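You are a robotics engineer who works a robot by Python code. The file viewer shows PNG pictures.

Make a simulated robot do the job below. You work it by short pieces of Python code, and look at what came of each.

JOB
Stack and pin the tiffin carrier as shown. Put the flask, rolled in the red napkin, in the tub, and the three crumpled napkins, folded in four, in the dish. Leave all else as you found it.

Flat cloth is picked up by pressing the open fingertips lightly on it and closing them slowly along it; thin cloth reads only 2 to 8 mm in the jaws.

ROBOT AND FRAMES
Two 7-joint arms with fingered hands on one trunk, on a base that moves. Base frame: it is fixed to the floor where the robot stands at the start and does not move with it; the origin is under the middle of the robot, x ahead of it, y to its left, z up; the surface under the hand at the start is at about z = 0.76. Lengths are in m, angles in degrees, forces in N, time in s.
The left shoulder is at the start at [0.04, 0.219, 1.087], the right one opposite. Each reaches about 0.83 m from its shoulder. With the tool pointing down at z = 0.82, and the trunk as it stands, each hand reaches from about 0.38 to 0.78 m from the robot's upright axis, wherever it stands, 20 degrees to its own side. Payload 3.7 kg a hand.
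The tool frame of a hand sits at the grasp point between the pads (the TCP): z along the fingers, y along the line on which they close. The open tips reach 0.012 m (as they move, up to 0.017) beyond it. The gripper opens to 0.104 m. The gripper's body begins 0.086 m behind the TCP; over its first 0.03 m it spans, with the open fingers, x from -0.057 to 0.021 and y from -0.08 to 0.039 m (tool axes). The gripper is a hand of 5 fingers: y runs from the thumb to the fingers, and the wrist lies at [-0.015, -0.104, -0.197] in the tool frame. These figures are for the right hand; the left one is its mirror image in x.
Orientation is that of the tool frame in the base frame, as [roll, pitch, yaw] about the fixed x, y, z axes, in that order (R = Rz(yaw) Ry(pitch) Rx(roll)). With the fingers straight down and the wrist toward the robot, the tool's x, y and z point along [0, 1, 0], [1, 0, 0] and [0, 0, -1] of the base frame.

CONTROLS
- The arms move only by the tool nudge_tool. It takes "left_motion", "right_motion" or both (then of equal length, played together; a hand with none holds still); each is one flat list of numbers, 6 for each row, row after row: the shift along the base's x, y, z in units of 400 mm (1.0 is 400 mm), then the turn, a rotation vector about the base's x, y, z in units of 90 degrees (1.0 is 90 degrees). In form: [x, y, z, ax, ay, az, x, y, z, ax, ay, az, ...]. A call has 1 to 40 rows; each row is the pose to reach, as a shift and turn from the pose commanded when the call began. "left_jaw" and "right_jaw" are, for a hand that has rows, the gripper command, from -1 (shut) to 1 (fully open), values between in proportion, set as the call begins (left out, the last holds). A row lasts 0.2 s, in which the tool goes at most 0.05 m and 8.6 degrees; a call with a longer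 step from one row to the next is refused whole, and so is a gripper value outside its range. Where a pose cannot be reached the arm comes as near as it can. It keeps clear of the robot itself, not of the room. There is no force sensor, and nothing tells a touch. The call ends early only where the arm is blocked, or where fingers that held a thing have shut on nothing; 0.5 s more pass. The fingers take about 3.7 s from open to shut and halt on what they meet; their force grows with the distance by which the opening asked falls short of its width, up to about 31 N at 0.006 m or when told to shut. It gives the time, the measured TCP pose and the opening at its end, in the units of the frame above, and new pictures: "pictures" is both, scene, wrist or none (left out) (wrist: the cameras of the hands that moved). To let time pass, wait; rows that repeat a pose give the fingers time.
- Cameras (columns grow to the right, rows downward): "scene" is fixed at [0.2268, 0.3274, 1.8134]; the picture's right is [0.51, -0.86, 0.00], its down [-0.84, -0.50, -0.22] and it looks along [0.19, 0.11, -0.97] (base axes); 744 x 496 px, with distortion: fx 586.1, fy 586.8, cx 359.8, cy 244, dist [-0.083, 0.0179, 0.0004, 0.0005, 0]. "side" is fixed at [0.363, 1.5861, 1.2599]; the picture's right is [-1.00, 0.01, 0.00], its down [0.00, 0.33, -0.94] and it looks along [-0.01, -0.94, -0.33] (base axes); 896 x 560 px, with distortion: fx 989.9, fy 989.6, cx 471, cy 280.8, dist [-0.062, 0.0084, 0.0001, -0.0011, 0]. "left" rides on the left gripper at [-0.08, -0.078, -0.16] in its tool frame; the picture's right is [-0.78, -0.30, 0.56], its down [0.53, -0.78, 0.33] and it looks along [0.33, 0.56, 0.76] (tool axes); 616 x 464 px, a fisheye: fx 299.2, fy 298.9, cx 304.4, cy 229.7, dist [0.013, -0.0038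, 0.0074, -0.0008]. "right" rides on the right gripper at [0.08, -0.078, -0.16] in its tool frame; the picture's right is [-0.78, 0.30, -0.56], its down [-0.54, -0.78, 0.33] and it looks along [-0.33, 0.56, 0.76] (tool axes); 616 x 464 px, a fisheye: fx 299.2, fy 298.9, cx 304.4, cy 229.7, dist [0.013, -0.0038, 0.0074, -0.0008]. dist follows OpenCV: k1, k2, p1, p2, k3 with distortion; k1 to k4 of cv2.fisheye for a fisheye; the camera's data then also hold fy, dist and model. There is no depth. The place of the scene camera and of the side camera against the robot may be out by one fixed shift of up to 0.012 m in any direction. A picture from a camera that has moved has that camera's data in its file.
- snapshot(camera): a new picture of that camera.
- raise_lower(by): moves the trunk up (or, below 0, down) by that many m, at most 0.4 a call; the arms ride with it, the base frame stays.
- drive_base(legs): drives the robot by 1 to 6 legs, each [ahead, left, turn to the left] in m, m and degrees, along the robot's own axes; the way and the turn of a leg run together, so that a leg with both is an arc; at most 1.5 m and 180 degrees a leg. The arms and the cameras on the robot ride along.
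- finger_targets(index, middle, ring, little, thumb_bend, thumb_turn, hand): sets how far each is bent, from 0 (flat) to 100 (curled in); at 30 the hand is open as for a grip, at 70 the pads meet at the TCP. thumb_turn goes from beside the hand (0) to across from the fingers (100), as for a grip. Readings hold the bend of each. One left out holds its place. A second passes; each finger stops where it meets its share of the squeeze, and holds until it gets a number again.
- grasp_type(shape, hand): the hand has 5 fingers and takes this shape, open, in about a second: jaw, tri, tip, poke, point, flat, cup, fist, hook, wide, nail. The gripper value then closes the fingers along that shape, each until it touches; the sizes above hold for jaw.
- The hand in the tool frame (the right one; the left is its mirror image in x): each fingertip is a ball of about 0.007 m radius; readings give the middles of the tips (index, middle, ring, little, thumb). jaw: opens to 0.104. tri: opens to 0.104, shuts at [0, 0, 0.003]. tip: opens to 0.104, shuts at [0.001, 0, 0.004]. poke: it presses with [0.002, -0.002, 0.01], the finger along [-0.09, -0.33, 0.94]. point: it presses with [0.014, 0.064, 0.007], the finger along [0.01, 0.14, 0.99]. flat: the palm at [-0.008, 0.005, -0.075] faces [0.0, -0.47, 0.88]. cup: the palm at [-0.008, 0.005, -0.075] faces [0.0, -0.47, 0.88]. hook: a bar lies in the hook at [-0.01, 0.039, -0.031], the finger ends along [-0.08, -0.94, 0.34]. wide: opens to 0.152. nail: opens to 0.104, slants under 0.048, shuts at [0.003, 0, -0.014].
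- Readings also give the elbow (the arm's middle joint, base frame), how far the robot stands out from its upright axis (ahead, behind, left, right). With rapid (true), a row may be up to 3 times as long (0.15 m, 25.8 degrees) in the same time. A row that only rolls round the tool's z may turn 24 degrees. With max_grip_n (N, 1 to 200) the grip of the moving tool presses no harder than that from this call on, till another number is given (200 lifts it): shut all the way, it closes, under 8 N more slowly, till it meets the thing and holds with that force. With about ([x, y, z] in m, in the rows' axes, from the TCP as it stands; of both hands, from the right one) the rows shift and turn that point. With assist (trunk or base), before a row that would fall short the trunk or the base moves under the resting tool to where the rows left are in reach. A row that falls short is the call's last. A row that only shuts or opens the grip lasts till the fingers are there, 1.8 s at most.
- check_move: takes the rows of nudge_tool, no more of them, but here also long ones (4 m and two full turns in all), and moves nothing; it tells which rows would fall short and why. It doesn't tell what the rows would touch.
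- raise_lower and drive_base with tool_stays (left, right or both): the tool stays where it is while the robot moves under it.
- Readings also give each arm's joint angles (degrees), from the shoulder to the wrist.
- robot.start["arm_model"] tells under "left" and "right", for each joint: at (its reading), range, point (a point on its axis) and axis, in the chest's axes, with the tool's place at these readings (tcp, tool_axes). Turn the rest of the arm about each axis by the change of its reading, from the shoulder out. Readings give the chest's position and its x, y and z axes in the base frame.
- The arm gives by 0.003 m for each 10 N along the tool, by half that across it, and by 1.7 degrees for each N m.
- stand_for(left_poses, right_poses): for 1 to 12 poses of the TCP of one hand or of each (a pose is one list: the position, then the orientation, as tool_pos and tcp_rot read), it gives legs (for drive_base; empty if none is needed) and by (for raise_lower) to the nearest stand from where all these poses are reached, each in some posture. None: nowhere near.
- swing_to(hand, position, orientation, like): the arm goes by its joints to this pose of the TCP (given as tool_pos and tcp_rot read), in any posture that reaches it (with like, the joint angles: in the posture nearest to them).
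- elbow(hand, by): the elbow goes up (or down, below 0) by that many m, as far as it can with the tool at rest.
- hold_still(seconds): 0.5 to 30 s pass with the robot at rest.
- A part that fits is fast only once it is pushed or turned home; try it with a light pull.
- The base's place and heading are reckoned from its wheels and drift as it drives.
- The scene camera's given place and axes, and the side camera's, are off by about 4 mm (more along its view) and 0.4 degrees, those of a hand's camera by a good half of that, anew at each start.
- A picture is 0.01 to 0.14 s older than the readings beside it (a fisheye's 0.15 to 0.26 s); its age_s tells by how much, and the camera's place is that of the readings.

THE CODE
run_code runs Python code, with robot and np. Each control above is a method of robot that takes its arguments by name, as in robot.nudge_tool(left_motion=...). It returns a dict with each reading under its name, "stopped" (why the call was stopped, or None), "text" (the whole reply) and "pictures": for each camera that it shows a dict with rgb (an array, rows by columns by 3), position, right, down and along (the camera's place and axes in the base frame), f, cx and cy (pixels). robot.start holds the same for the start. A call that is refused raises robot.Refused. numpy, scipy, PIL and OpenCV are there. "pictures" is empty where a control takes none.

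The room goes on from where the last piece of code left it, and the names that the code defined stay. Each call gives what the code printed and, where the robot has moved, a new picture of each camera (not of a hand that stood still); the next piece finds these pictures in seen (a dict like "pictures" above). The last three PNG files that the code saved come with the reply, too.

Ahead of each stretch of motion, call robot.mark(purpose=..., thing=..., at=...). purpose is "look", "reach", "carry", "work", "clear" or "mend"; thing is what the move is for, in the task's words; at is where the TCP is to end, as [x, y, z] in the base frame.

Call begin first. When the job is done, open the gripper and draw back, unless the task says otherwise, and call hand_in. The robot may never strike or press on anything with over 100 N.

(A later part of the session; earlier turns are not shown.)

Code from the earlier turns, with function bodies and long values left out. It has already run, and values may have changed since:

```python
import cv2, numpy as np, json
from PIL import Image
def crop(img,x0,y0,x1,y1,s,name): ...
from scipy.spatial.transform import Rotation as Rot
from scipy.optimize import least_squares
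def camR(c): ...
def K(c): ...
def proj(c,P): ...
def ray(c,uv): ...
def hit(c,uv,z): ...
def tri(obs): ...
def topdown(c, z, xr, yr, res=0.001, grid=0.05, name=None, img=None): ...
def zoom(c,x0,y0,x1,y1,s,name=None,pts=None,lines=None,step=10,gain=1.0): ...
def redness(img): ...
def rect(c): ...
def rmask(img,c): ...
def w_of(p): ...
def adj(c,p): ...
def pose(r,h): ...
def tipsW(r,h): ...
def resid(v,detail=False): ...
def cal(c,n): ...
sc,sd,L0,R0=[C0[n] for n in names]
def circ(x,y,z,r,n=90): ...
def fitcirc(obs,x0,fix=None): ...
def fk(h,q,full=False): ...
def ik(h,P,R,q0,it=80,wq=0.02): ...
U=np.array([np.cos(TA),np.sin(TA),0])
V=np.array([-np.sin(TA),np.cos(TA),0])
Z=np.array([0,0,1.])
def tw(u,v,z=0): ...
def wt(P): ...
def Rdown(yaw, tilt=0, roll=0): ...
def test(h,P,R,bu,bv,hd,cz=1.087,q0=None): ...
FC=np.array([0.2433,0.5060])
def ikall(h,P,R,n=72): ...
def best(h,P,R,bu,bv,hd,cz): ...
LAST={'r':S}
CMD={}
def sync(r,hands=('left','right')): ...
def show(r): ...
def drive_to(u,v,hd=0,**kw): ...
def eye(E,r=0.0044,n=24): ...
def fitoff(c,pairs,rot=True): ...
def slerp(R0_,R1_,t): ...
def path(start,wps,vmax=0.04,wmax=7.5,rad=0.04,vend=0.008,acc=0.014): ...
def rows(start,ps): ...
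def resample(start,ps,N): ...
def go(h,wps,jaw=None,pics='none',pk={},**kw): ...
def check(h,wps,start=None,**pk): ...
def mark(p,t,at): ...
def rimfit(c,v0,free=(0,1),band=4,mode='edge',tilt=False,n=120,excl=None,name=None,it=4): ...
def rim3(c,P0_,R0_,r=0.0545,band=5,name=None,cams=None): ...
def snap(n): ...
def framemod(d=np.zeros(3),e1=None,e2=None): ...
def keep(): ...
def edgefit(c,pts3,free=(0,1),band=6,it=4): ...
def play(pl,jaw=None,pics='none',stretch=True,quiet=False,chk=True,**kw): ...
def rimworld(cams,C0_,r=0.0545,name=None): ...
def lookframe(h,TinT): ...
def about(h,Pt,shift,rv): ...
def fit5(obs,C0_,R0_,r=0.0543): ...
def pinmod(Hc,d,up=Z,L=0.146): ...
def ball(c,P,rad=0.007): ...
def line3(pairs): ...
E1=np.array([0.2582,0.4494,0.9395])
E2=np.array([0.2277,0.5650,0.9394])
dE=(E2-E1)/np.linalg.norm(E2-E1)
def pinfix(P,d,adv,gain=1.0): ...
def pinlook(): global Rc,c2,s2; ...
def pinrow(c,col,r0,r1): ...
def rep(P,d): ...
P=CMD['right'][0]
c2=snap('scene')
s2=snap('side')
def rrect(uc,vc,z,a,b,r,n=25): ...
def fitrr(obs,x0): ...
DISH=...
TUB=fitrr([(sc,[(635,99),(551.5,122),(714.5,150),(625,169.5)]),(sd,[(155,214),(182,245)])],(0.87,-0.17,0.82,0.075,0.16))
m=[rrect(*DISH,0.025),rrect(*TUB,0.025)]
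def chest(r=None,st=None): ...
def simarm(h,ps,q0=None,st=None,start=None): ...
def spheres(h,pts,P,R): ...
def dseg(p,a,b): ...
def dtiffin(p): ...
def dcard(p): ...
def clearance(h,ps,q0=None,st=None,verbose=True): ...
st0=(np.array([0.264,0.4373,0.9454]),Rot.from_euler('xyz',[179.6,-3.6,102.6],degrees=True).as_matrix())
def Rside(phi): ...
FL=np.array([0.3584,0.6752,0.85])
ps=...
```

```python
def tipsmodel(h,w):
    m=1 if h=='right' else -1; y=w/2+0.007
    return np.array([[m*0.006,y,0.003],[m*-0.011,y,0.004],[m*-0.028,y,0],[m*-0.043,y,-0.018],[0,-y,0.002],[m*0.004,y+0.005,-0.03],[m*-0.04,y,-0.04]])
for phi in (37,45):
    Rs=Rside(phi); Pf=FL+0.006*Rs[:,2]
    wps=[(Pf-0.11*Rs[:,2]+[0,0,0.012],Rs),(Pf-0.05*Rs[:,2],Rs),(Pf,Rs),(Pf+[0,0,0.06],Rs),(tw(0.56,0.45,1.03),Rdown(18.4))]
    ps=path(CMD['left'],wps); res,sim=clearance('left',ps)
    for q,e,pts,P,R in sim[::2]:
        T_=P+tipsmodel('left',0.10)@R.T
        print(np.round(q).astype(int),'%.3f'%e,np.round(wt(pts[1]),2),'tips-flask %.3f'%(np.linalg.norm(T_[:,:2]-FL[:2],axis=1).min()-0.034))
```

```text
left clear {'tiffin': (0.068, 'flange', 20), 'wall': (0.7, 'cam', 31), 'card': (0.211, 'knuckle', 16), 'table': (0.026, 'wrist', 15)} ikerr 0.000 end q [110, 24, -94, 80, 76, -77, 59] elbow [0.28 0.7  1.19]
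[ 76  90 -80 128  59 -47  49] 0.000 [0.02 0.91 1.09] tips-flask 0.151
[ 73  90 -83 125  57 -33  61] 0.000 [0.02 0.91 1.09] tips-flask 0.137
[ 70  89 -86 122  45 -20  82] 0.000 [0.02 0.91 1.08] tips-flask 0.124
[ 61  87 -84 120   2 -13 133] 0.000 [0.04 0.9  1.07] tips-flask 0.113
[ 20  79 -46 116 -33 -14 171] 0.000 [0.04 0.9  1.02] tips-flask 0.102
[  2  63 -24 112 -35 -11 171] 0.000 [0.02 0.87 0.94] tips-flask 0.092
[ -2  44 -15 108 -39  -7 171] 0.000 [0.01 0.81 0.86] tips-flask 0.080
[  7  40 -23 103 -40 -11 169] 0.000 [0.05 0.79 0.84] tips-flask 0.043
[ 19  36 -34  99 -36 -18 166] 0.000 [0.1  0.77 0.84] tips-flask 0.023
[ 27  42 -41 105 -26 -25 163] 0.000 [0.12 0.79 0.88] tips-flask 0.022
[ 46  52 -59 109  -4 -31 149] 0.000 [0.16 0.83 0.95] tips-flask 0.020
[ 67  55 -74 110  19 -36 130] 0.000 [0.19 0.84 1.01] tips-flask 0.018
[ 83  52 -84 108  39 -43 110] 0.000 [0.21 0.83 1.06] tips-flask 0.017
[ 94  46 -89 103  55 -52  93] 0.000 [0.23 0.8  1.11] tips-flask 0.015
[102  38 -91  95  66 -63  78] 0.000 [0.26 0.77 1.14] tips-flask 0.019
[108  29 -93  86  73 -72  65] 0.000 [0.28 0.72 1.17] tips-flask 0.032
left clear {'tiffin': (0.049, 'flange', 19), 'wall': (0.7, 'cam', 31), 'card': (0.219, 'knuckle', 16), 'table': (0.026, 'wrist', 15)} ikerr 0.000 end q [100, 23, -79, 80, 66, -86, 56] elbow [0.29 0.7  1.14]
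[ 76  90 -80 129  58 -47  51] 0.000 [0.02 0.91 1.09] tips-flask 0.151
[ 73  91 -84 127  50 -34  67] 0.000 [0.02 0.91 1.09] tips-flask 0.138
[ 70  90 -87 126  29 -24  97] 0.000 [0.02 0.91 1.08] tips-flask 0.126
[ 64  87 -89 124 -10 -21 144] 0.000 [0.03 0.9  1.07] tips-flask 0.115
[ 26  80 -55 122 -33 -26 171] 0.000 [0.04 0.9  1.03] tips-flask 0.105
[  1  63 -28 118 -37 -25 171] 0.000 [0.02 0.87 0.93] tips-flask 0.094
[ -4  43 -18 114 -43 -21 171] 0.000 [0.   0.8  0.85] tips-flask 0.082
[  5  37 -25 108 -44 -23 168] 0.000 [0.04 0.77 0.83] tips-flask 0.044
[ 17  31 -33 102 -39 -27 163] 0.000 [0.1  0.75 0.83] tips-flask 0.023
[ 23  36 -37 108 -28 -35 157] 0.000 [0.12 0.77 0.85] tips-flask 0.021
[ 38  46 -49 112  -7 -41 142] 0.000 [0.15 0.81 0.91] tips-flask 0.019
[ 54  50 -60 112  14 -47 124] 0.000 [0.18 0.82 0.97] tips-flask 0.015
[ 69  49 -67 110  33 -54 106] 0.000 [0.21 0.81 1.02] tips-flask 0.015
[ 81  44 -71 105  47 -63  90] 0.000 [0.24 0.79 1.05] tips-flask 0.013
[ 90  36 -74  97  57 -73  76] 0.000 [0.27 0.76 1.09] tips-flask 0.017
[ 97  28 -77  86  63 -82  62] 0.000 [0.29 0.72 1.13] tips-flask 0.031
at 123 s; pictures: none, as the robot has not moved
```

```python
def swivel_q(h,dz):
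    b,Rb=chest(); P,R=CMD[h]; q0=np.array(LAST['r'][h+'_joint angles']); E0=np.array(LAST['r'][h+'_elbow'])
    rs=[x for x in ikall(h,Rb.T@(P-b),Rb.T@R,180) if x[0]>0 and x[1][1]<90]
    m,q,E=min(rs,key=lambda x:abs((Rb@x[2]+b)[2]-E0[2]-dz)+0.0005*np.abs(x[1]-q0).sum()); return q
for phi,dz in ((0,0),(0,-0.12),(10,-0.12),(10,-0.2)):
    Rs=Rside(phi); Pf=FL+0.006*Rs[:,2]; q0=swivel_q('left',dz) if dz else None
    wps=[(Pf-0.12*Rs[:,2]+[0,0,0.012],Rs),(Pf-0.05*Rs[:,2],Rs),(Pf,Rs),(Pf+[0,0,0.06],Rs),(tw(0.56,0.47,1.03),Rdown(18.4))]
    ps=path(CMD['left'],wps); print(phi,dz,q0); res,sim=clearance('left',ps,q0=q0)
    for q,e,pts,P,R in sim[::3]:
        T_=P+tipsmodel('left',0.10)@R.T
        print(np.round(q).astype(int),'%.3f'%e,np.round(wt(pts[1]),2),'tips-flask %.3f'%(np.linalg.norm(T_[:,:2]-FL[:2],axis=1).min()-0.034))
```

```text
0 0 None
left clear {'tiffin': (0.141, 'palm', 21), 'wall': (0.72, 'cam', 29), 'card': (0.166, 'knuckle', 14), 'table': (0.026, 'wrist', 14)} ikerr 0.000 end q [130, 20, -127, 82, 99, -55, 58] elbow [0.24 0.68 1.27]
[ 77  88 -80 125  66 -47  42] 0.000 [0.03 0.91 1.09] tips-flask 0.148
[ 74  83 -82 108  99 -32  23] 0.000 [0.06 0.9  1.08] tips-flask 0.119
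[ 63  75 -76  90 144 -31 -10] 0.000 [0.09 0.89 1.05] tips-flask 0.098
[ 48  60 -60  69 163 -45 -20] 0.000 [0.14 0.86 0.98] tips-flask 0.089
[ 42  46 -47  56 163 -53 -18] 0.000 [0.17 0.81 0.92] tips-flask 0.071
[ 41  42 -50  69 161 -37 -17] 0.000 [0.17 0.79 0.91] tips-flask 0.023
[ 53  50 -61  81 153 -27  -3] 0.000 [0.18 0.82 0.97] tips-flask 0.024
[ 88  54 -97  89 127 -20  29] 0.000 [0.2  0.83 1.08] tips-flask 0.026
[ 116   44 -121   91  105  -27   56] 0.000 [0.22 0.8  1.18] tips-flask 0.028
[ 127   30 -126   87  100  -44   61] 0.000 [0.24 0.73 1.25] tips-flask 0.029
0 -0.12 [  7.6788  66.9375   3.6779 129.6171  56.2202 -74.1411  30.2919]
left clear {'tiffin': (0.141, 'palm', 21), 'wall': (0.72, 'cam', 29), 'card': (0.166, 'knuckle', 14), 'table': (0.026, 'wrist', 14)} ikerr 0.000 end q [84, 20, -53, 82, 47, -100, 45] elbow [0.3  0.68 1.07]
[  9  65   4 125  61 -71  28] 0.000 [0.04 0.88 0.96] tips-flask 0.148
[ 14  56   2 108  77 -66  21] 0.000 [0.06 0.85 0.92] tips-flask 0.119
[ 20  45   1  90  91 -65  13] 0.000 [0.1  0.82 0.89] tips-flask 0.098
[ 27  35   2  69 103 -68   5] 0.000 [0.14 0.77 0.87] tips-flask 0.089
[ 32  26   3  56 110 -69   1] 0.000 [0.17 0.73 0.86] tips-flask 0.071
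[ 28  19  -2  69 104 -58   9] 0.000 [0.16 0.69 0.83] tips-flask 0.023
[ 31  25  -8  81  94 -55  25] 0.000 [0.17 0.72 0.85] tips-flask 0.024
[ 43  33 -20  89  76 -61  41] 0.000 [0.2  0.75 0.9 ] tips-flask 0.026
[ 60  32 -33  91  62 -76  49] 0.000 [0.25 0.75 0.96] tips-flask 0.028
[ 75  26 -45  87  52 -91  48] 0.000 [0.29 0.71 1.03] tips-flask 0.029
10 -0.12 [  7.6788  66.9375   3.6779 129.6171  56.2202 -74.1411  30.2919]
left clear {'tiffin': (0.127, 'flange', 21), 'wall': (0.72, 'cam', 30), 'card': (0.179, 'knuckle', 15), 'table': (0.02, 'fore', 15)} ikerr 0.000 end q [83, 19, -50, 82, 45, -101, 44] elbow [0.31 0.68 1.06]
[  7  64   5 126  60 -71  29] 0.000 [0.04 0.88 0.96] tips-flask 0.150
[  9  56   6 113  73 -64  25] 0.000 [0.05 0.85 0.92] tips-flask 0.125
[ 12  46   6  99  85 -59  20] 0.000 [0.07 0.82 0.88] tips-flask 0.105
[ 16  35   7  85  97 -58  14] 0.000 [0.09 0.77 0.84] tips-flask 0.094
[ 19  25   8  75 106 -57  10] 0.000 [0.11 0.73 0.82] tips-flask 0.078
[ 20  17   1  78  98 -48  13] 0.000 [0.12 0.68 0.81] tips-flask 0.023
[ 24  22  -5  88  87 -45  30] 0.000 [0.14 0.71 0.83] tips-flask 0.024
[ 35  31 -15  95  68 -54  47] 0.000 [0.18 0.75 0.87] tips-flask 0.024
[ 52  32 -27  96  57 -72  53] 0.000 [0.23 0.75 0.93] tips-flask 0.026
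[ 69  27 -39  91  50 -88  51] 0.000 [0.27 0.72 1.  ] tips-flask 0.026
[  83   19  -50   82   45 -101   44] 0.000 [0.31 0.68 1.06] tips-flask 0.031
10 -0.2 [ 12.1384  47.9528  10.792  129.6171  49.9488 -90.6263  17.8936]
left clear {'tiffin': (0.12, 'elbow', 30), 'wall': (0.72, 'cam', 30), 'card': (0.179, 'knuckle', 15), 'table': (0.017, 'fore', 15)} ikerr 0.000 end q [76, 12, -36, 82, 32, -107, 35] elbow [0.31 0.64 1.03]
[ 12  45  13 126  53 -88  18] 0.000 [0.07 0.82 0.88] tips-flask 0.150
[ 14  37  16 113  63 -82  17] 0.000 [0.08 0.79 0.85] tips-flask 0.125
[ 16  29  19  99  72 -77  16] 0.000 [0.1  0.75 0.83] tips-flask 0.105
[ 20  21  22  85  82 -73  13] 0.000 [0.12 0.71 0.82] tips-flask 0.094
[ 23  13  24  75  89 -70  11] 0.000 [0.13 0.67 0.81] tips-flask 0.078
[ 22   4  18  78  81 -62  12] 0.000 [0.14 0.62 0.8 ] tips-flask 0.023
[ 25   6  13  88  73 -62  27] 0.000 [0.15 0.63 0.81] tips-flask 0.024
[ 33  13   3  95  57 -71  38] 0.000 [0.19 0.66 0.84] tips-flask 0.024
[ 47  17  -9  96  46 -85  42] 0.000 [0.24 0.68 0.89] tips-flask 0.026
[ 62  16 -23  91  38 -98  41] 0.000 [0.28 0.67 0.96] tips-flask 0.026
[  76   12  -36   82   32 -107   35] 0.000 [0.31 0.64 1.03] tips-flask 0.031
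at 123 s; pictures: none, as the robot has not moved
```

```python
def Rt_(yaw,tilt=0,roll=0): return Rdown(18.4+yaw,tilt,roll)
for dz in (-0.04,-0.07):
    Rs=Rside(5); Pf=FL+0.006*Rs[:,2]; q0=swivel_q('left',dz)
    wps=[(Pf-0.12*Rs[:,2]+[0,0,0.012],Rs),(Pf-0.05*Rs[:,2],Rs),(Pf,Rs),(Pf+[0,0,0.06],Rs),(tw(0.56,0.45,1.03),Rt_(0))]
    ps=path(CMD['left'],wps); print('dz',dz); res,sim=clearance('left',ps,q0=q0); print(np.array([s[0] for s in sim]).min(0),np.array([s[0] for s in sim]).max(0))
    for st in [(-0.04,0.27,0,1.087),(-0.04,0.27,0,1.14),(-0.04,0.24,0,1.14)]:
        print(st)
        s0=(sim[-1][3]+tw(st[0]+0.04,st[1]-0.371,st[3]-1.087),sim[-1][4])
        ps=path(s0,[(tw(0.5,0.125,0.95),Rt_(0)),(tw(0.5,0.108,0.785),Rt_(0)),(tw(0.5,0.12,0.85),Rt_(0)),(tw(0.37,0.19,0.85),Rt_(-15)),(tw(0.37,0.19,0.77),Rt_(-15)),(tw(0.47,0.19,0.86),Rt_(-15)),(tw(0.54,0.19,0.825),Rt_(-15))])
        clearance('left',ps,q0=sim[-1][0],st=st)
```

```text
dz -0.04
left clear {'tiffin': (0.131, 'flange', 21), 'wall': (0.7, 'cam', 29), 'card': (0.174, 'knuckle', 14), 'table': (0.026, 'wrist', 14)} ikerr 0.000 end q [139, 8, -144, 80, 119, -42, 54] elbow [0.22 0.62 1.31]
[  33.6827    7.8511 -146.       65.7724   65.6341  -47.0085  -20.7437] [138.5249  88.4131 -41.0758 124.9682 162.9729  -9.1313  57.8964]
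(-0.04, 0.27, 0, 1.087)
left clear {'tiffin': (0.055, 'flange', 19), 'wall': (0.36, 'cam', 10), 'card': (0.203, 'knuckle', 24), 'table': (0.075, 'knuckle', 18)} ikerr 0.000 end q [109, -8, -136, 72, 86, -35, 76] elbow [0.3  0.43 1.18]
(-0.04, 0.27, 0, 1.14)
left clear {'tiffin': (0.054, 'flange', 20), 'wall': (0.36, 'cam', 11), 'card': (0.203, 'knuckle', 25), 'table': (0.076, 'knuckle', 19)} ikerr 0.000 end q [102, -8, -136, 68, 77, -35, 81] elbow [0.31 0.43 1.19]
(-0.04, 0.24, 0, 1.14)
left clear {'tiffin': (0.054, 'flange', 19), 'wall': (0.36, 'cam', 10), 'card': (0.203, 'knuckle', 24), 'table': (0.075, 'knuckle', 18)} ikerr 0.000 end q [107, -9, -146, 73, 79, -26, 87] elbow [0.3  0.4  1.22]
dz -0.07
left clear {'tiffin': (0.131, 'flange', 21), 'wall': (0.7, 'cam', 29), 'card': (0.174, 'knuckle', 14), 'table': (0.026, 'wrist', 14)} ikerr 0.000 end q [139, 8, -144, 80, 119, -42, 54] elbow [0.22 0.62 1.31]
[  33.6827    7.8511 -146.       65.7724   65.6341  -47.0085  -20.7437] [138.5249  88.4131 -41.0758 124.9682 162.9729  -9.1313  57.8964]
(-0.04, 0.27, 0, 1.087)
left clear {'tiffin': (0.055, 'flange', 19), 'wall': (0.36, 'cam', 10), 'card': (0.203, 'knuckle', 24), 'table': (0.075, 'knuckle', 18)} ikerr 0.000 end q [109, -8, -136, 72, 86, -35, 76] elbow [0.3  0.43 1.18]
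(-0.04, 0.27, 0, 1.14)
left clear {'tiffin': (0.054, 'flange', 20), 'wall': (0.36, 'cam', 11), 'card': (0.203, 'knuckle', 25), 'table': (0.076, 'knuckle', 19)} ikerr 0.000 end q [102, -8, -136, 68, 77, -35, 81] elbow [0.31 0.43 1.19]
(-0.04, 0.24, 0, 1.14)
left clear {'tiffin': (0.054, 'flange', 19), 'wall': (0.36, 'cam', 10), 'card': (0.203, 'knuckle', 24), 'table': (0.075, 'knuckle', 18)} ikerr 0.000 end q [107, -9, -146, 73, 79, -26, 87] elbow [0.3  0.4  1.22]
at 123 s; pictures: none, as the robot has not moved
```

```python
def swivel_q(h,dz):
    b,Rb=chest(); P,R=CMD[h]; q0=np.array(LAST['r'][h+'_joint angles']); E0=np.array(LAST['r'][h+'_elbow'])
    rs=[x for x in ikall(h,Rb.T@(P-b),Rb.T@R,180) if x[0]>0 and x[1][1]<90]
    m,q,E=min(rs,key=lambda x:abs((Rb@x[2]+b)[2]-E0[2]-dz)+0.00003*np.abs(x[1]-q0).sum()); return q
for dz in (-0.06,-0.09):
    Rs=Rside(3); Pf=FL+0.006*Rs[:,2]; q0=swivel_q('left',dz)
    wps=[(Pf-0.12*Rs[:,2]+[0,0,0.012],Rs),(Pf-0.05*Rs[:,2],Rs),(Pf,Rs),(Pf+[0,0,0.06],Rs),(tw(0.56,0.45,1.03),Rt_(0))]
    ps=path(CMD['left'],wps); print('dz',dz,np.round(q0)); res,sim=clearance('left',ps,q0=q0); print(np.round(np.array([s[0] for s in sim]).min(0)),np.round(np.array([s[0] for s in sim]).max(0)))
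    for st in [(-0.04,0.27,0,1.087),(-0.04,0.27,0,1.14)]:
        s0=(sim[-1][3]+tw(st[0]+0.04,st[1]-0.371,st[3]-1.087),sim[-1][4])
        ps=path(s0,[(tw(0.5,0.125,0.95),Rt_(0)),(tw(0.5,0.108,0.785),Rt_(0)),(tw(0.5,0.12,0.85),Rt_(0)),(tw(0.37,0.19,0.85),Rt_(-15)),(tw(0.37,0.19,0.77),Rt_(-15)),(tw(0.47,0.19,0.86),Rt_(-15)),(tw(0.54,0.19,0.825),Rt_(-15))])
        clearance('left',ps,q0=sim[-1][0],st=st)
```

```text
dz -0.06 [  7.  77.  -2. 130.  58. -65.  37.]
left clear {'tiffin': (0.134, 'palm', 21), 'wall': (0.7, 'cam', 29), 'card': (0.171, 'knuckle', 14), 'table': (0.026, 'wrist', 14)} ikerr 0.000 end q [88, 19, -60, 80, 52, -96, 49] elbow [0.31 0.68 1.09]
[  8.  19. -60.  62.  52. -96.   2.] [ 88.  75.  -2. 125. 118. -44.  55.]
left clear {'tiffin': (0.017, 'fore', 24), 'wall': (0.36, 'cam', 10), 'card': (0.203, 'knuckle', 24), 'table': (0.075, 'knuckle', 18)} ikerr 0.000 end q [74, 3, -78, 72, 42, -72, 54] elbow [0.3  0.49 1.  ]
left clear {'tiffin': (0.029, 'fore', 25), 'wall': (0.36, 'cam', 11), 'card': (0.203, 'knuckle', 25), 'table': (0.076, 'knuckle', 19)} ikerr 0.000 end q [70, 3, -81, 68, 39, -66, 56] elbow [0.3  0.49 1.03]
dz -0.09 [  7.  72.   1. 130.  57. -69.  34.]
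left clear {'tiffin': (0.134, 'palm', 21), 'wall': (0.7, 'cam', 29), 'card': (0.171, 'knuckle', 14), 'table': (0.026, 'wrist', 14)} ikerr 0.000 end q [87, 18, -57, 80, 49, -98, 48] elbow [0.31 0.67 1.08]
[  8.  18. -57.  62.  49. -98.   3.] [ 87.  70.   2. 125. 114. -48.  54.]
left clear {'tiffin': (0.012, 'fore', 24), 'wall': (0.36, 'cam', 10), 'card': (0.203, 'knuckle', 24), 'table': (0.075, 'knuckle', 18)} ikerr 0.000 end q [72, 3, -75, 72, 39, -73, 52] elbow [0.3  0.49 0.99]
left clear {'tiffin': (0.026, 'fore', 25), 'wall': (0.36, 'cam', 11), 'card': (0.203, 'knuckle', 25), 'table': (0.076, 'knuckle', 19)} ikerr 0.000 end q [68, 2, -78, 68, 37, -67, 54] elbow [0.29 0.48 1.03]
at 123 s; pictures: none, as the robot has not moved
```

```python
_play2=play
def play(pl,safe=True,**kw):
    if safe:
        for h,p in pl.items():
            if np.linalg.norm(np.array([x[0] for x in p])-CMD[h][0],axis=1).max()>0.02:
                res,sim=clearance(h,p,verbose=False)
                bad={k:v for k,v in res.items() if v[0]<(0.018 if k!='table' else 0.008)}
                if bad: print(h,res); raise RuntimeError('too close; nothing moved')
    return _play2(pl,**kw)
Rs=Rside(0); Pf=FL+0.006*Rs[:,2]+[-0.003,-0.004,0.003]
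wps=[(Pf-0.12*Rs[:,2]+[0,0,0.012],Rs),(Pf-0.05*Rs[:,2],Rs),(Pf,Rs),(Pf+[0,0,0.06],Rs),(tw(0.56,0.45,1.03),Rt_(0))]
check('left',wps)
mark('reach','flask',Pf)
r=go('left',[wps[0],(Pf-0.065*Rs[:,2],Rs)],jaw=0.3)
print(r['left_fingertips'])
Lc=snap('left'); keep()
def cyl(C_,r_,z0,z1,c):
    d=C_[:2]-c['position'][:2]; L=np.linalg.norm(d); a=np.arctan2(d[1],d[0]); b=np.arccos(r_/L); o=[]
    for s in(-1,1):
        t=a+np.pi+s*b; o.append(np.c_[np.full(30,C_[0]+r_*np.cos(t)),np.full(30,C_[1]+r_*np.sin(t)),np.linspace(z0,z1,30)])
    return o
m=cyl(FL,0.027,0.77,0.92,Lc); d=edgefit(Lc,m,band=14)
zoom(Lc,200,120,520,420,3.5,'a.png',gain=1.3,lines=[proj(Lc,x+d) for x in m+[circ(*FL[:2],0.926,0.027),circ(*FL[:2],0.76,0.027)]]);
```

```text
left 30 rows: every row is in reach
left fingertips at the last pose, as now bent (base frame): [[0.462, 0.622, 1.037], [0.457, 0.638, 1.036], [0.453, 0.654, 1.039], [0.444, 0.668, 1.06], [0.317, 0.58, 1.038]]
t=127.1 stopped=None base=[-0.1551, 0.3398, 18.3] chest z=1.087
  left [0.3372, 0.7271, 0.8521] [-135.3, 89.9, 152.8] w=0.0980 wide q [36, 41, -37, 62, 150, -49, -12] elbow(uvz) [0.16 0.79 0.9 ]
  right [0.4082, 0.1339, 0.9307] [179.7, -0.4, 128.2] w=0.0369 tri q [92, 82, -84, 107, 89, -60, 6] elbow(uvz) [ 0.06 -0.16  1.09]
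[[-0.0059, 0.0561, 0.0035], [0.0108, 0.0553, 0.0038], [0.0284, 0.057, 0.0003], [0.0426, 0.0544, -0.0178], [0.0001, -0.0568, 0.0022]]
shift mm [-7.4 -0.2  0. ] n 48 inl 38
at 127 s; pictures: scene, left, side, a.png
```

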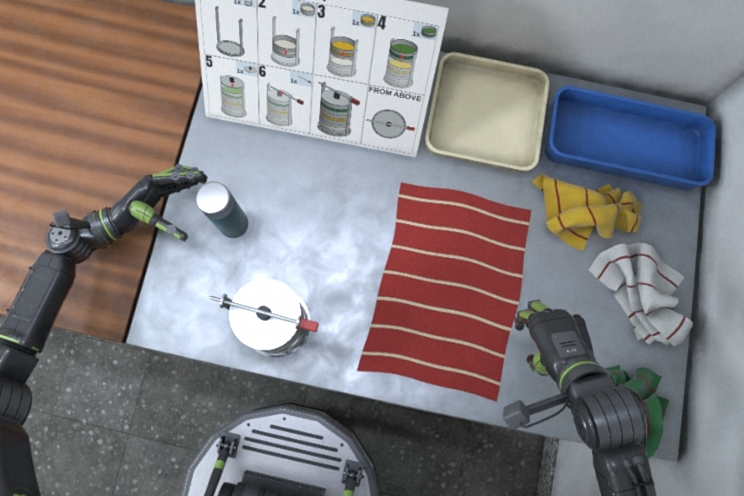

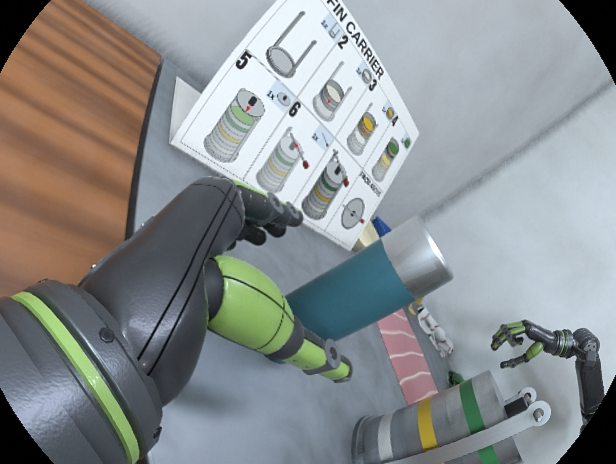

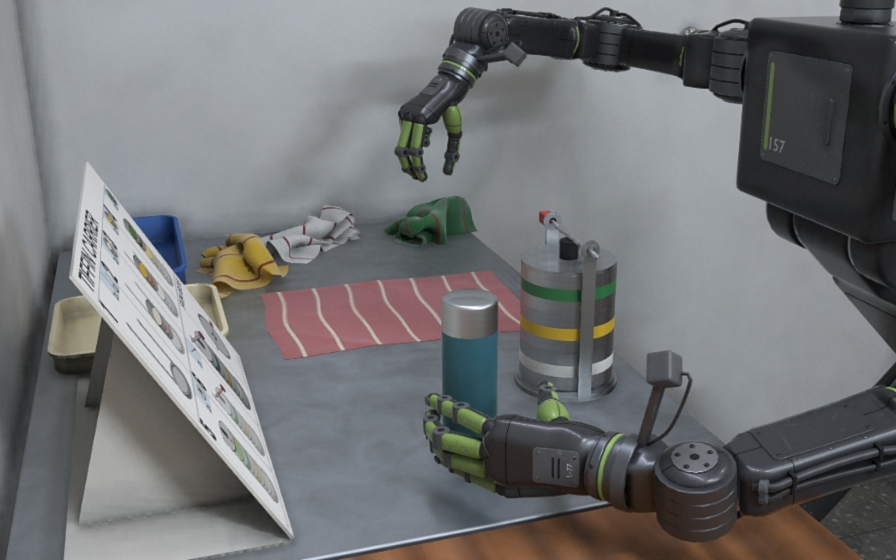

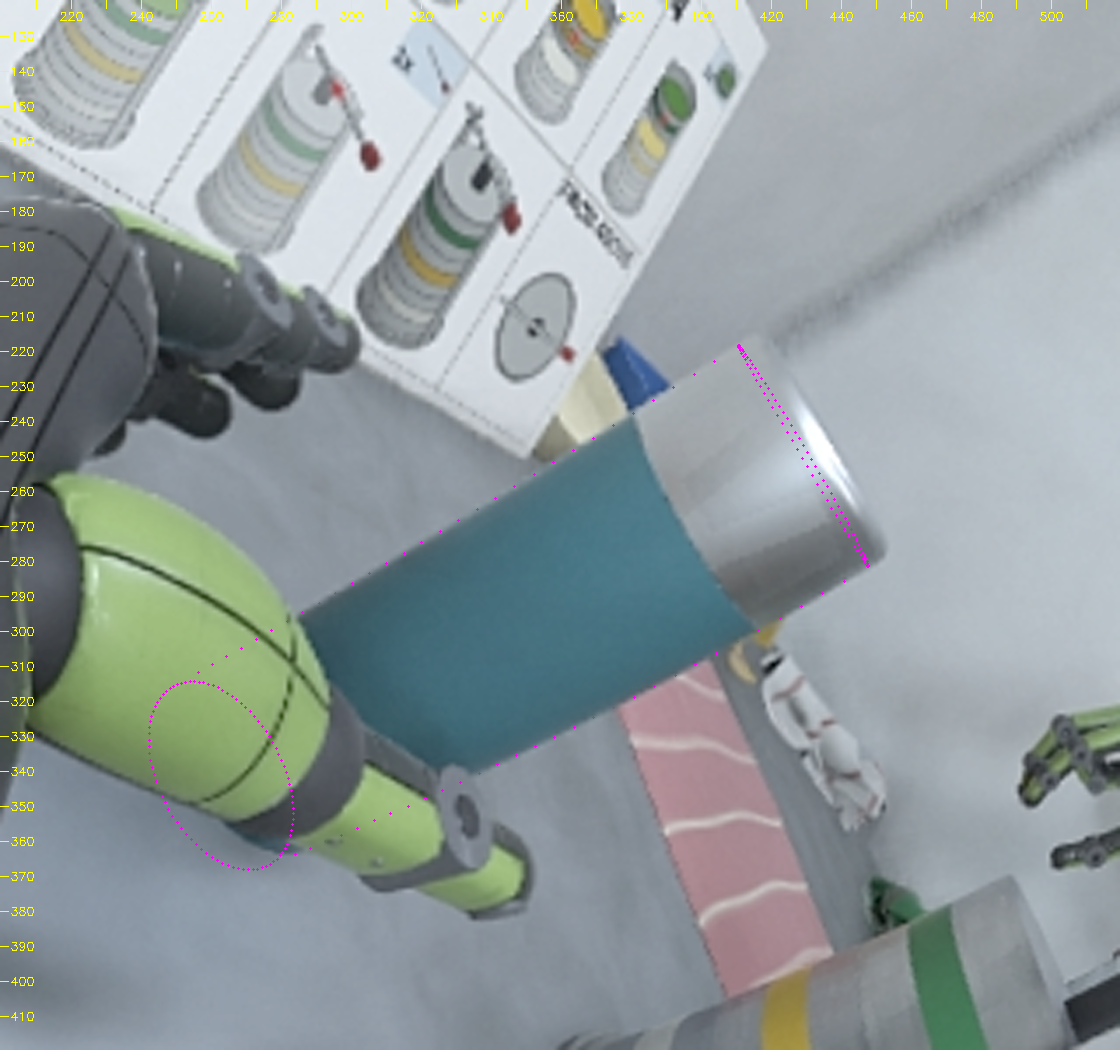

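```python
Pf=np.array([0.351,0.6735,0.856])+0.007*Rs[:,2]
go('left',[(Pf-0.04*Rs[:,2],Rs),(Pf,Rs,0.015)],quiet=True)
r=play({'left':[CMD['left']]*8},jaw={'left':-0.6},max_grip_n=20)
print(r['left_fingertips'])
assert 0.045<r['left_grip_width']<0.06
mark('carry','flask',tw(0.5,0.11,0.79))
r=go('left',[(Pf+[0,0,0.04],Rs,0.015)])
Lc=snap('left'); zoom(Lc,150,130,480,420,3.4,'a.png',gain=1.3); zoom(snap('scene'),130,150,280,260,7,'b.png');
```

```text
t=131.4 stopped=None base=[-0.1551, 0.3398, 18.3] chest z=1.086
  left [0.3534, 0.6663, 0.8553] [-179.3, 89.9, 108.8] w=0.0467 wide q [32, 36, -33, 71, 139, -40, -5] elbow(uvz) [0.15 0.77 0.87]
  right [0.4083, 0.1337, 0.9305] [179.7, -0.4, 128.2] w=0.0369 tri q [92, 82, -84, 107, 89, -60, 6] elbow(uvz) [ 0.06 -0.16  1.09]
[[-0.0058, 0.0283, 0.0043], [0.0113, 0.03, 0.0028], [0.0279, 0.0302, 0.0008], [0.0424, 0.0309, -0.0127], [0.0003, -0.035, 0.0025]]
t=132.5 stopped=None base=[-0.1551, 0.3398, 18.3] chest z=1.086
  left [0.3533, 0.6663, 0.8949] [-132.2, 89.7, 155.9] w=0.0467 wide q [34, 40, -34, 77, 137, -37, 2] elbow(uvz) [0.16 0.79 0.89]
  right [0.4083, 0.1339, 0.9306] [179.7, -0.4, 128.2] w=0.0369 tri q [92, 82, -84, 107, 89, -60, 6] elbow(uvz) [ 0.06 -0.16  1.09]
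at 132 s; pictures: scene, left, side, a.png, b.png
```

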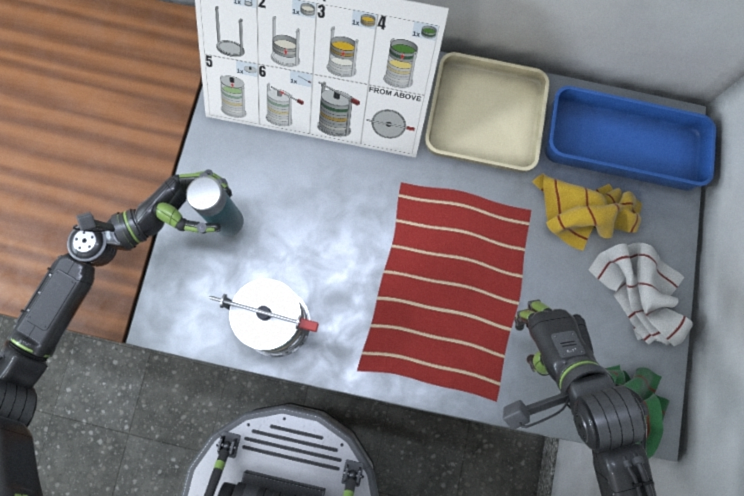

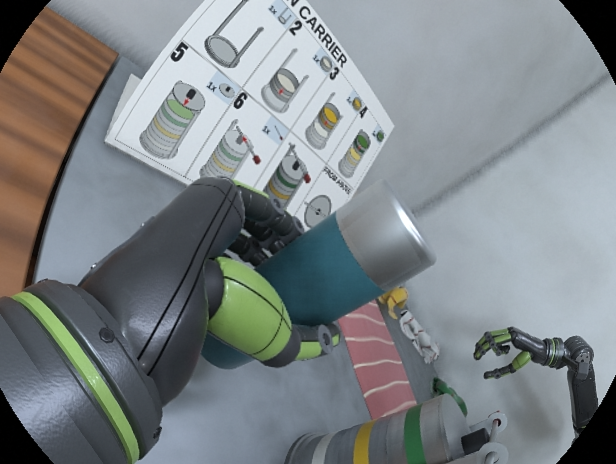

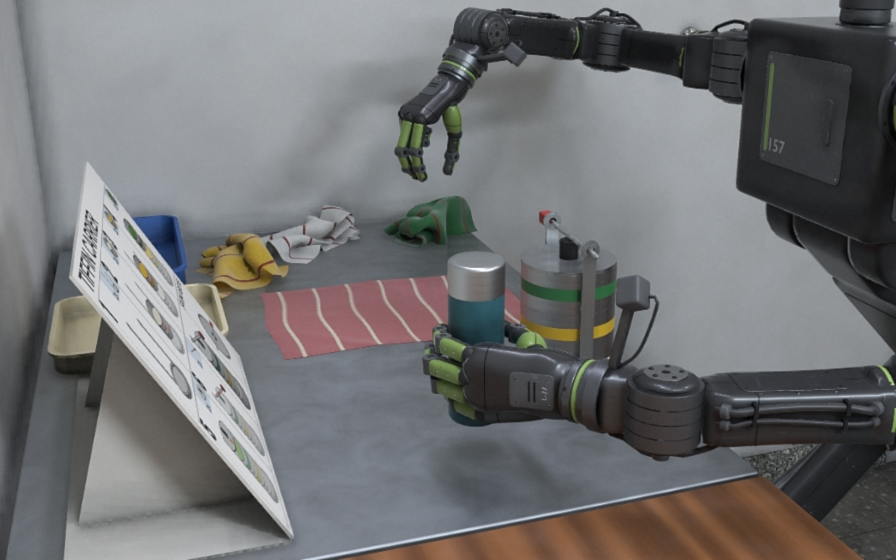

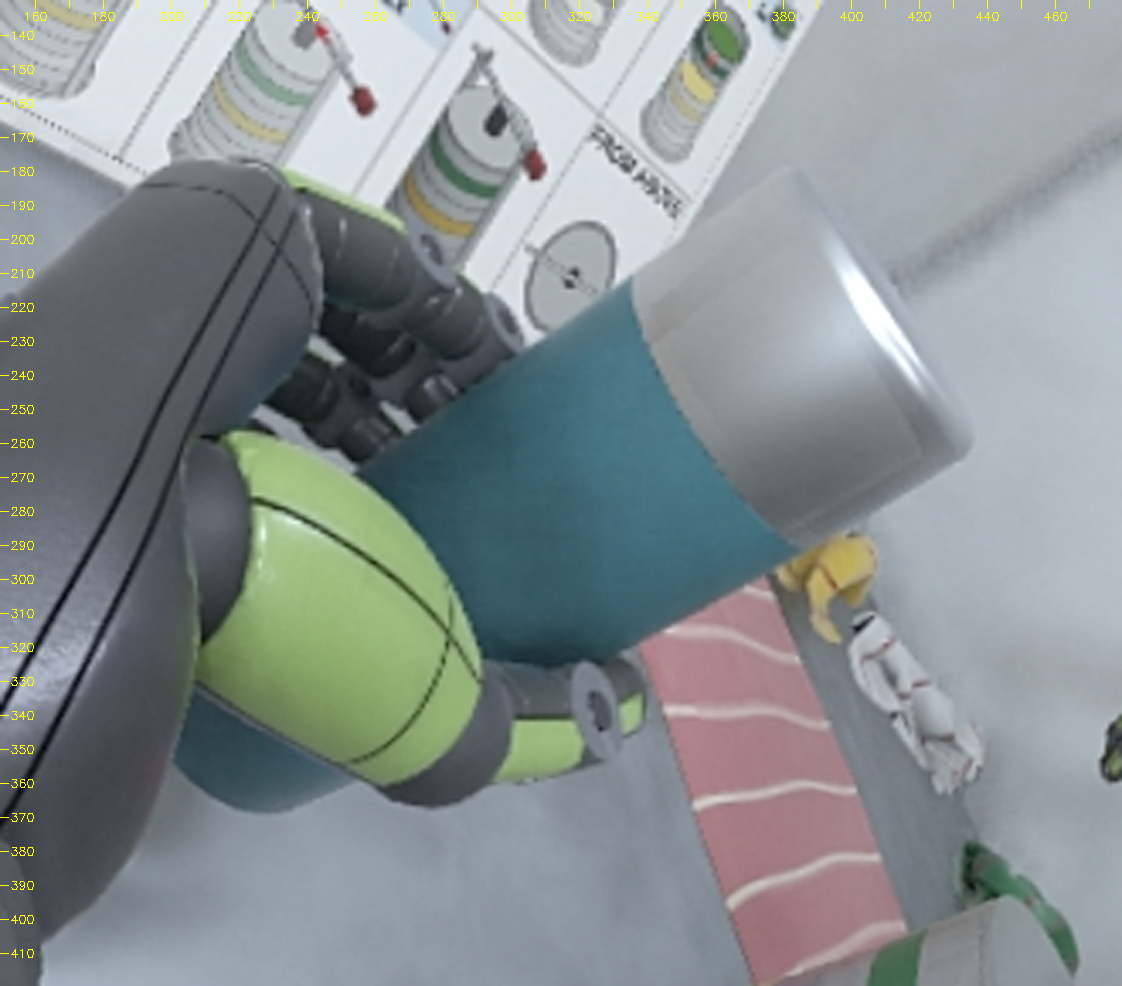

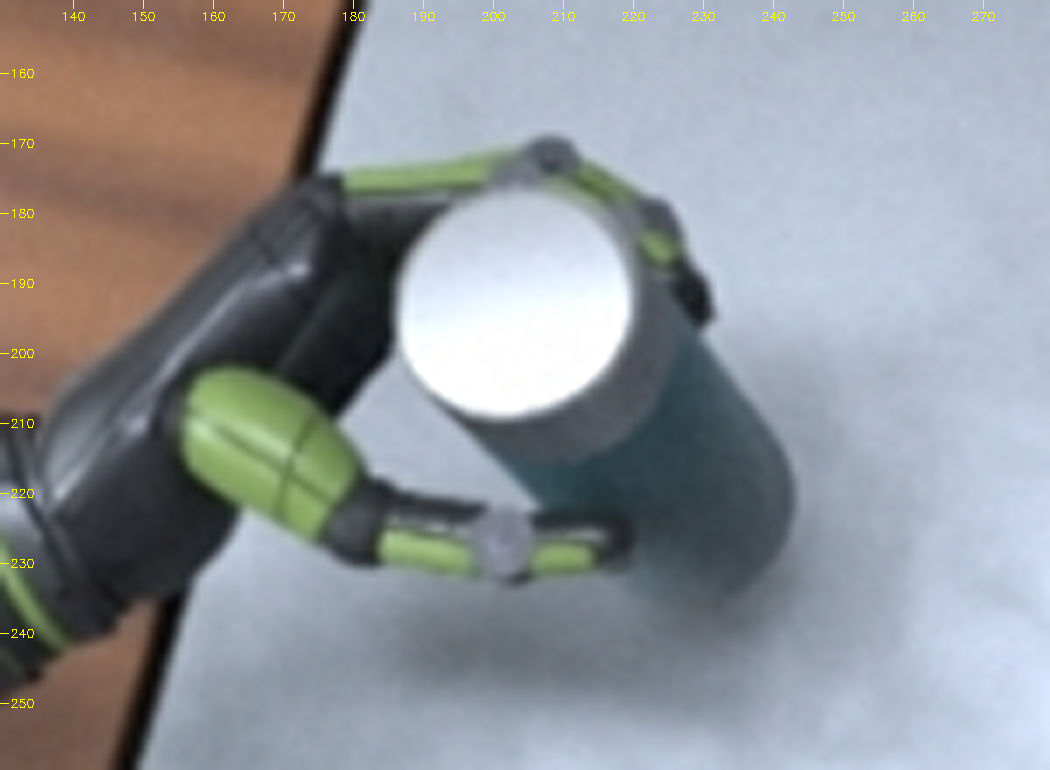

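```python
r=go('left',[(Pf+[0,0,0.07],Rs),(tw(0.56,0.42,1.0),Rt_(0))],pk=dict(vmax=0.035))
print(r['left_fingertips'])
st=(-0.04,0.27,0,1.087)
s0=(CMD['left'][0]+tw(0,st[1]-0.371,0),CMD['left'][1])
ps=path(s0,[(tw(0.5,0.125,0.93),Rt_(0)),(tw(0.5,0.108,0.785),Rt_(0))]); clearance('left',ps,st=st)
for v in np.linspace(0.37,0.27,6):
    P=CMD['left'][0]+tw(0,v-0.371); print(round(v,2),clearance('left',[(P,CMD['left'][1])],st=(-0.04,v,0,1.087),verbose=False)[0]['tiffin'])
```

```text
t=136.5 stopped=None base=[-0.1551, 0.3398, 18.3] chest z=1.086
  left [0.3985, 0.5738, 0.9986] [-179.7, 0.1, 108.5] w=0.0464 wide q [105, 20, -92, 81, 71, -78, 63] elbow(uvz) [0.3  0.68 1.16]
  right [0.4085, 0.1335, 0.9304] [179.7, -0.4, 128.2] w=0.0369 tri q [92, 82, -84, 108, 89, -60, 6] elbow(uvz) [ 0.06 -0.16  1.09]
[[-0.0065, 0.0283, 0.0038], [0.0113, 0.03, 0.0028], [0.0282, 0.0295, -0.0005], [0.0423, 0.0293, -0.012], [-0.0005, -0.0365, 0.0031]]
left clear {'tiffin': (0.048, 'fore', 10), 'wall': (0.358, 'cam', 10), 'card': (0.238, 'knuckle', 10), 'table': (0.074, 'knuckle', 10)} ikerr 0.000 end q [85, -15, -105, 59, 55, -69, 86] elbow [0.3  0.39 1.06]
0.37 (0.172, 'palm', 0)
0.35 (0.173, 'palm', 0)
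0.33 (0.174, 'palm', 0)
0.31 (0.175, 'palm', 0)
0.29 (0.176, 'palm', 0)
0.27 (0.177, 'palm', 0)
at 137 s; pictures: scene, left, side
```

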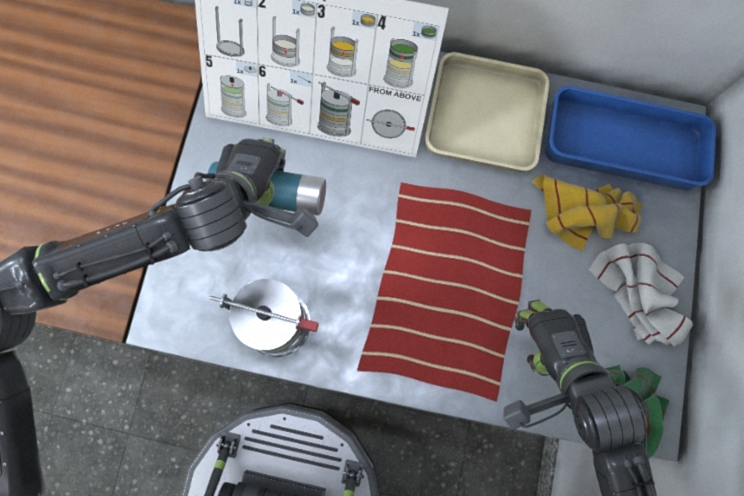

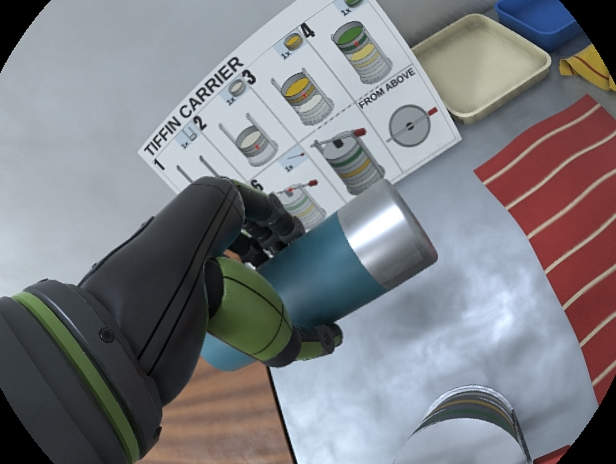

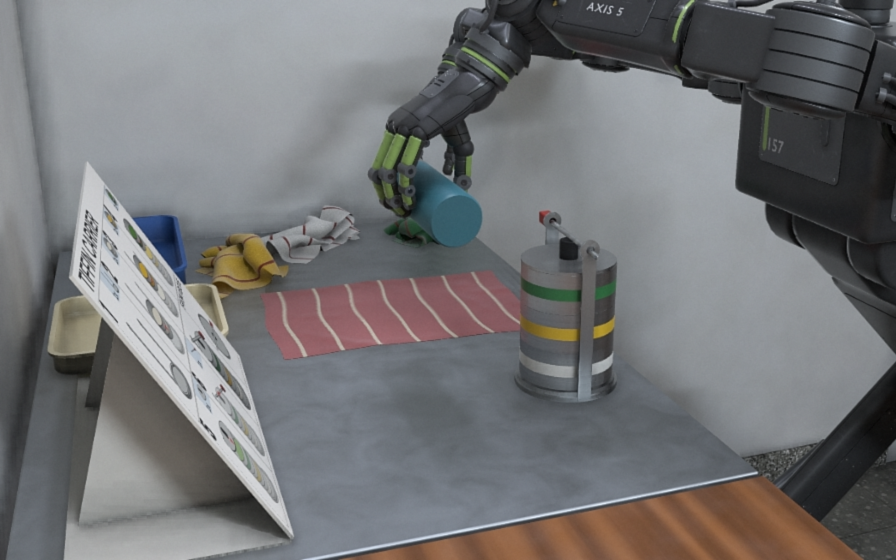

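```python
r=drive_to(-0.03,0.27)
r=robot.raise_lower(by=0.06); sync(r); show(r)
r=go('left',[(tw(0.51,0.14,0.97),Rt_(0)),(tw(0.497,0.108,0.84),Rt_(0))],pk=dict(rad=0.06,vmax=0.035))
def tdt(c,z,ur,vr,res=0.001,grid=0.05,name=None,pts=None,gain=1.0,lines=None):
    """top-down view in table axes: up=+u, right=-v"""
    us=np.arange(ur[1],ur[0],-res); vs=np.arange(vr[1],vr[0],-res); A,B=np.meshgrid(us,vs,indexing='ij')
    Pw_=A[...,None]*U+B[...,None]*V+z*Z; uv=proj(c,Pw_).astype(np.float32)
    out=cv2.remap(c['rgb'],uv[...,0],uv[...,1],cv2.INTER_CUBIC)
    if gain!=1: out=np.clip(255*(out/255.)**(1/gain),0,255).astype(np.uint8)
    f=lambda u,v:(int(round((vr[1]-v)/res)),int(round((ur[1]-u)/res)))
    if grid:
        o=out.copy(); gu=np.arange(np.ceil(ur[0]/grid)*grid,ur[1],grid); gv=np.arange(np.ceil(vr[0]/grid)*grid,vr[1],grid)
        for g in gu: cv2.line(o,f(g,vr[1]),f(g,vr[0]),(0,255,255),1)
        for g in gv: cv2.line(o,f(ur[1],g),f(ur[0],g),(0,255,255),1)
        out=cv2.addWeighted(out,0.75,o,0.25,0)
        for g in gu: cv2.putText(out,'%.2f'%g,(2,f(g,0)[1]-2),0,0.42,(255,255,0),1)
        for g in gv: cv2.putText(out,'%.2f'%g,(f(0,g)[0]+2,12),0,0.42,(255,255,0),1)
    if pts is not None:
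        for p in pts: cv2.drawMarker(out,f(p[0],p[1]),(255,0,255),cv2.MARKER_CROSS,11,1)
    if name: Image.fromarray(out).save(name)
    return out
Lc=snap('left'); Rc=snap('right'); c2=snap('scene'); s2=snap('side')
Image.fromarray(np.hstack([tdt(c,0.76,(0.3,0.73),(-0.05,0.29),0.0007) for c in (sc,Lc,Rc)])).save('a.png')
```

```text
t=138.3 stopped=None base=[-0.1115, 0.2489, 18.8] chest z=1.086
  left [0.4399, 0.4821, 0.9987] [-179.7, 0.1, 108.6] w=0.0464 wide q [105, 20, -92, 81, 71, -78, 63] elbow(uvz) [0.31 0.58 1.16]
  right [0.4509, 0.0413, 0.9307] [179.7, -0.2, 128.4] w=0.0369 tri q [92, 82, -84, 108, 89, -60, 6] elbow(uvz) [ 0.07 -0.26  1.09]
t=139.6 stopped=None base=[-0.1115, 0.249, 18.8] chest z=1.148
  left [0.4406, 0.4822, 1.0573] [-179.6, 0.1, 108.6] w=0.0460 wide q [104, 20, -91, 81, 70, -78, 63] elbow(uvz) [0.31 0.58 1.22]
  right [0.4513, 0.0412, 0.9899] [179.8, -0.2, 128.4] w=0.0369 tri q [89, 82, -82, 108, 88, -60, 6] elbow(uvz) [ 0.07 -0.26  1.15]
t=142.5 stopped=None base=[-0.1116, 0.249, 18.8] chest z=1.147
  left [0.4368, 0.2586, 0.8409] [-180.0, 0.1, 108.4] w=0.0460 wide q [76, -12, -93, 65, 40, -78, 84] elbow(uvz) [0.31 0.41 1.07]
  right [0.4512, 0.041, 0.9908] [179.7, -0.2, 128.4] w=0.0369 tri q [90, 82, -81, 108, 88, -61, 7] elbow(uvz) [ 0.08 -0.26  1.15]
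at 142 s; pictures: scene, right, left, side, a.png
```

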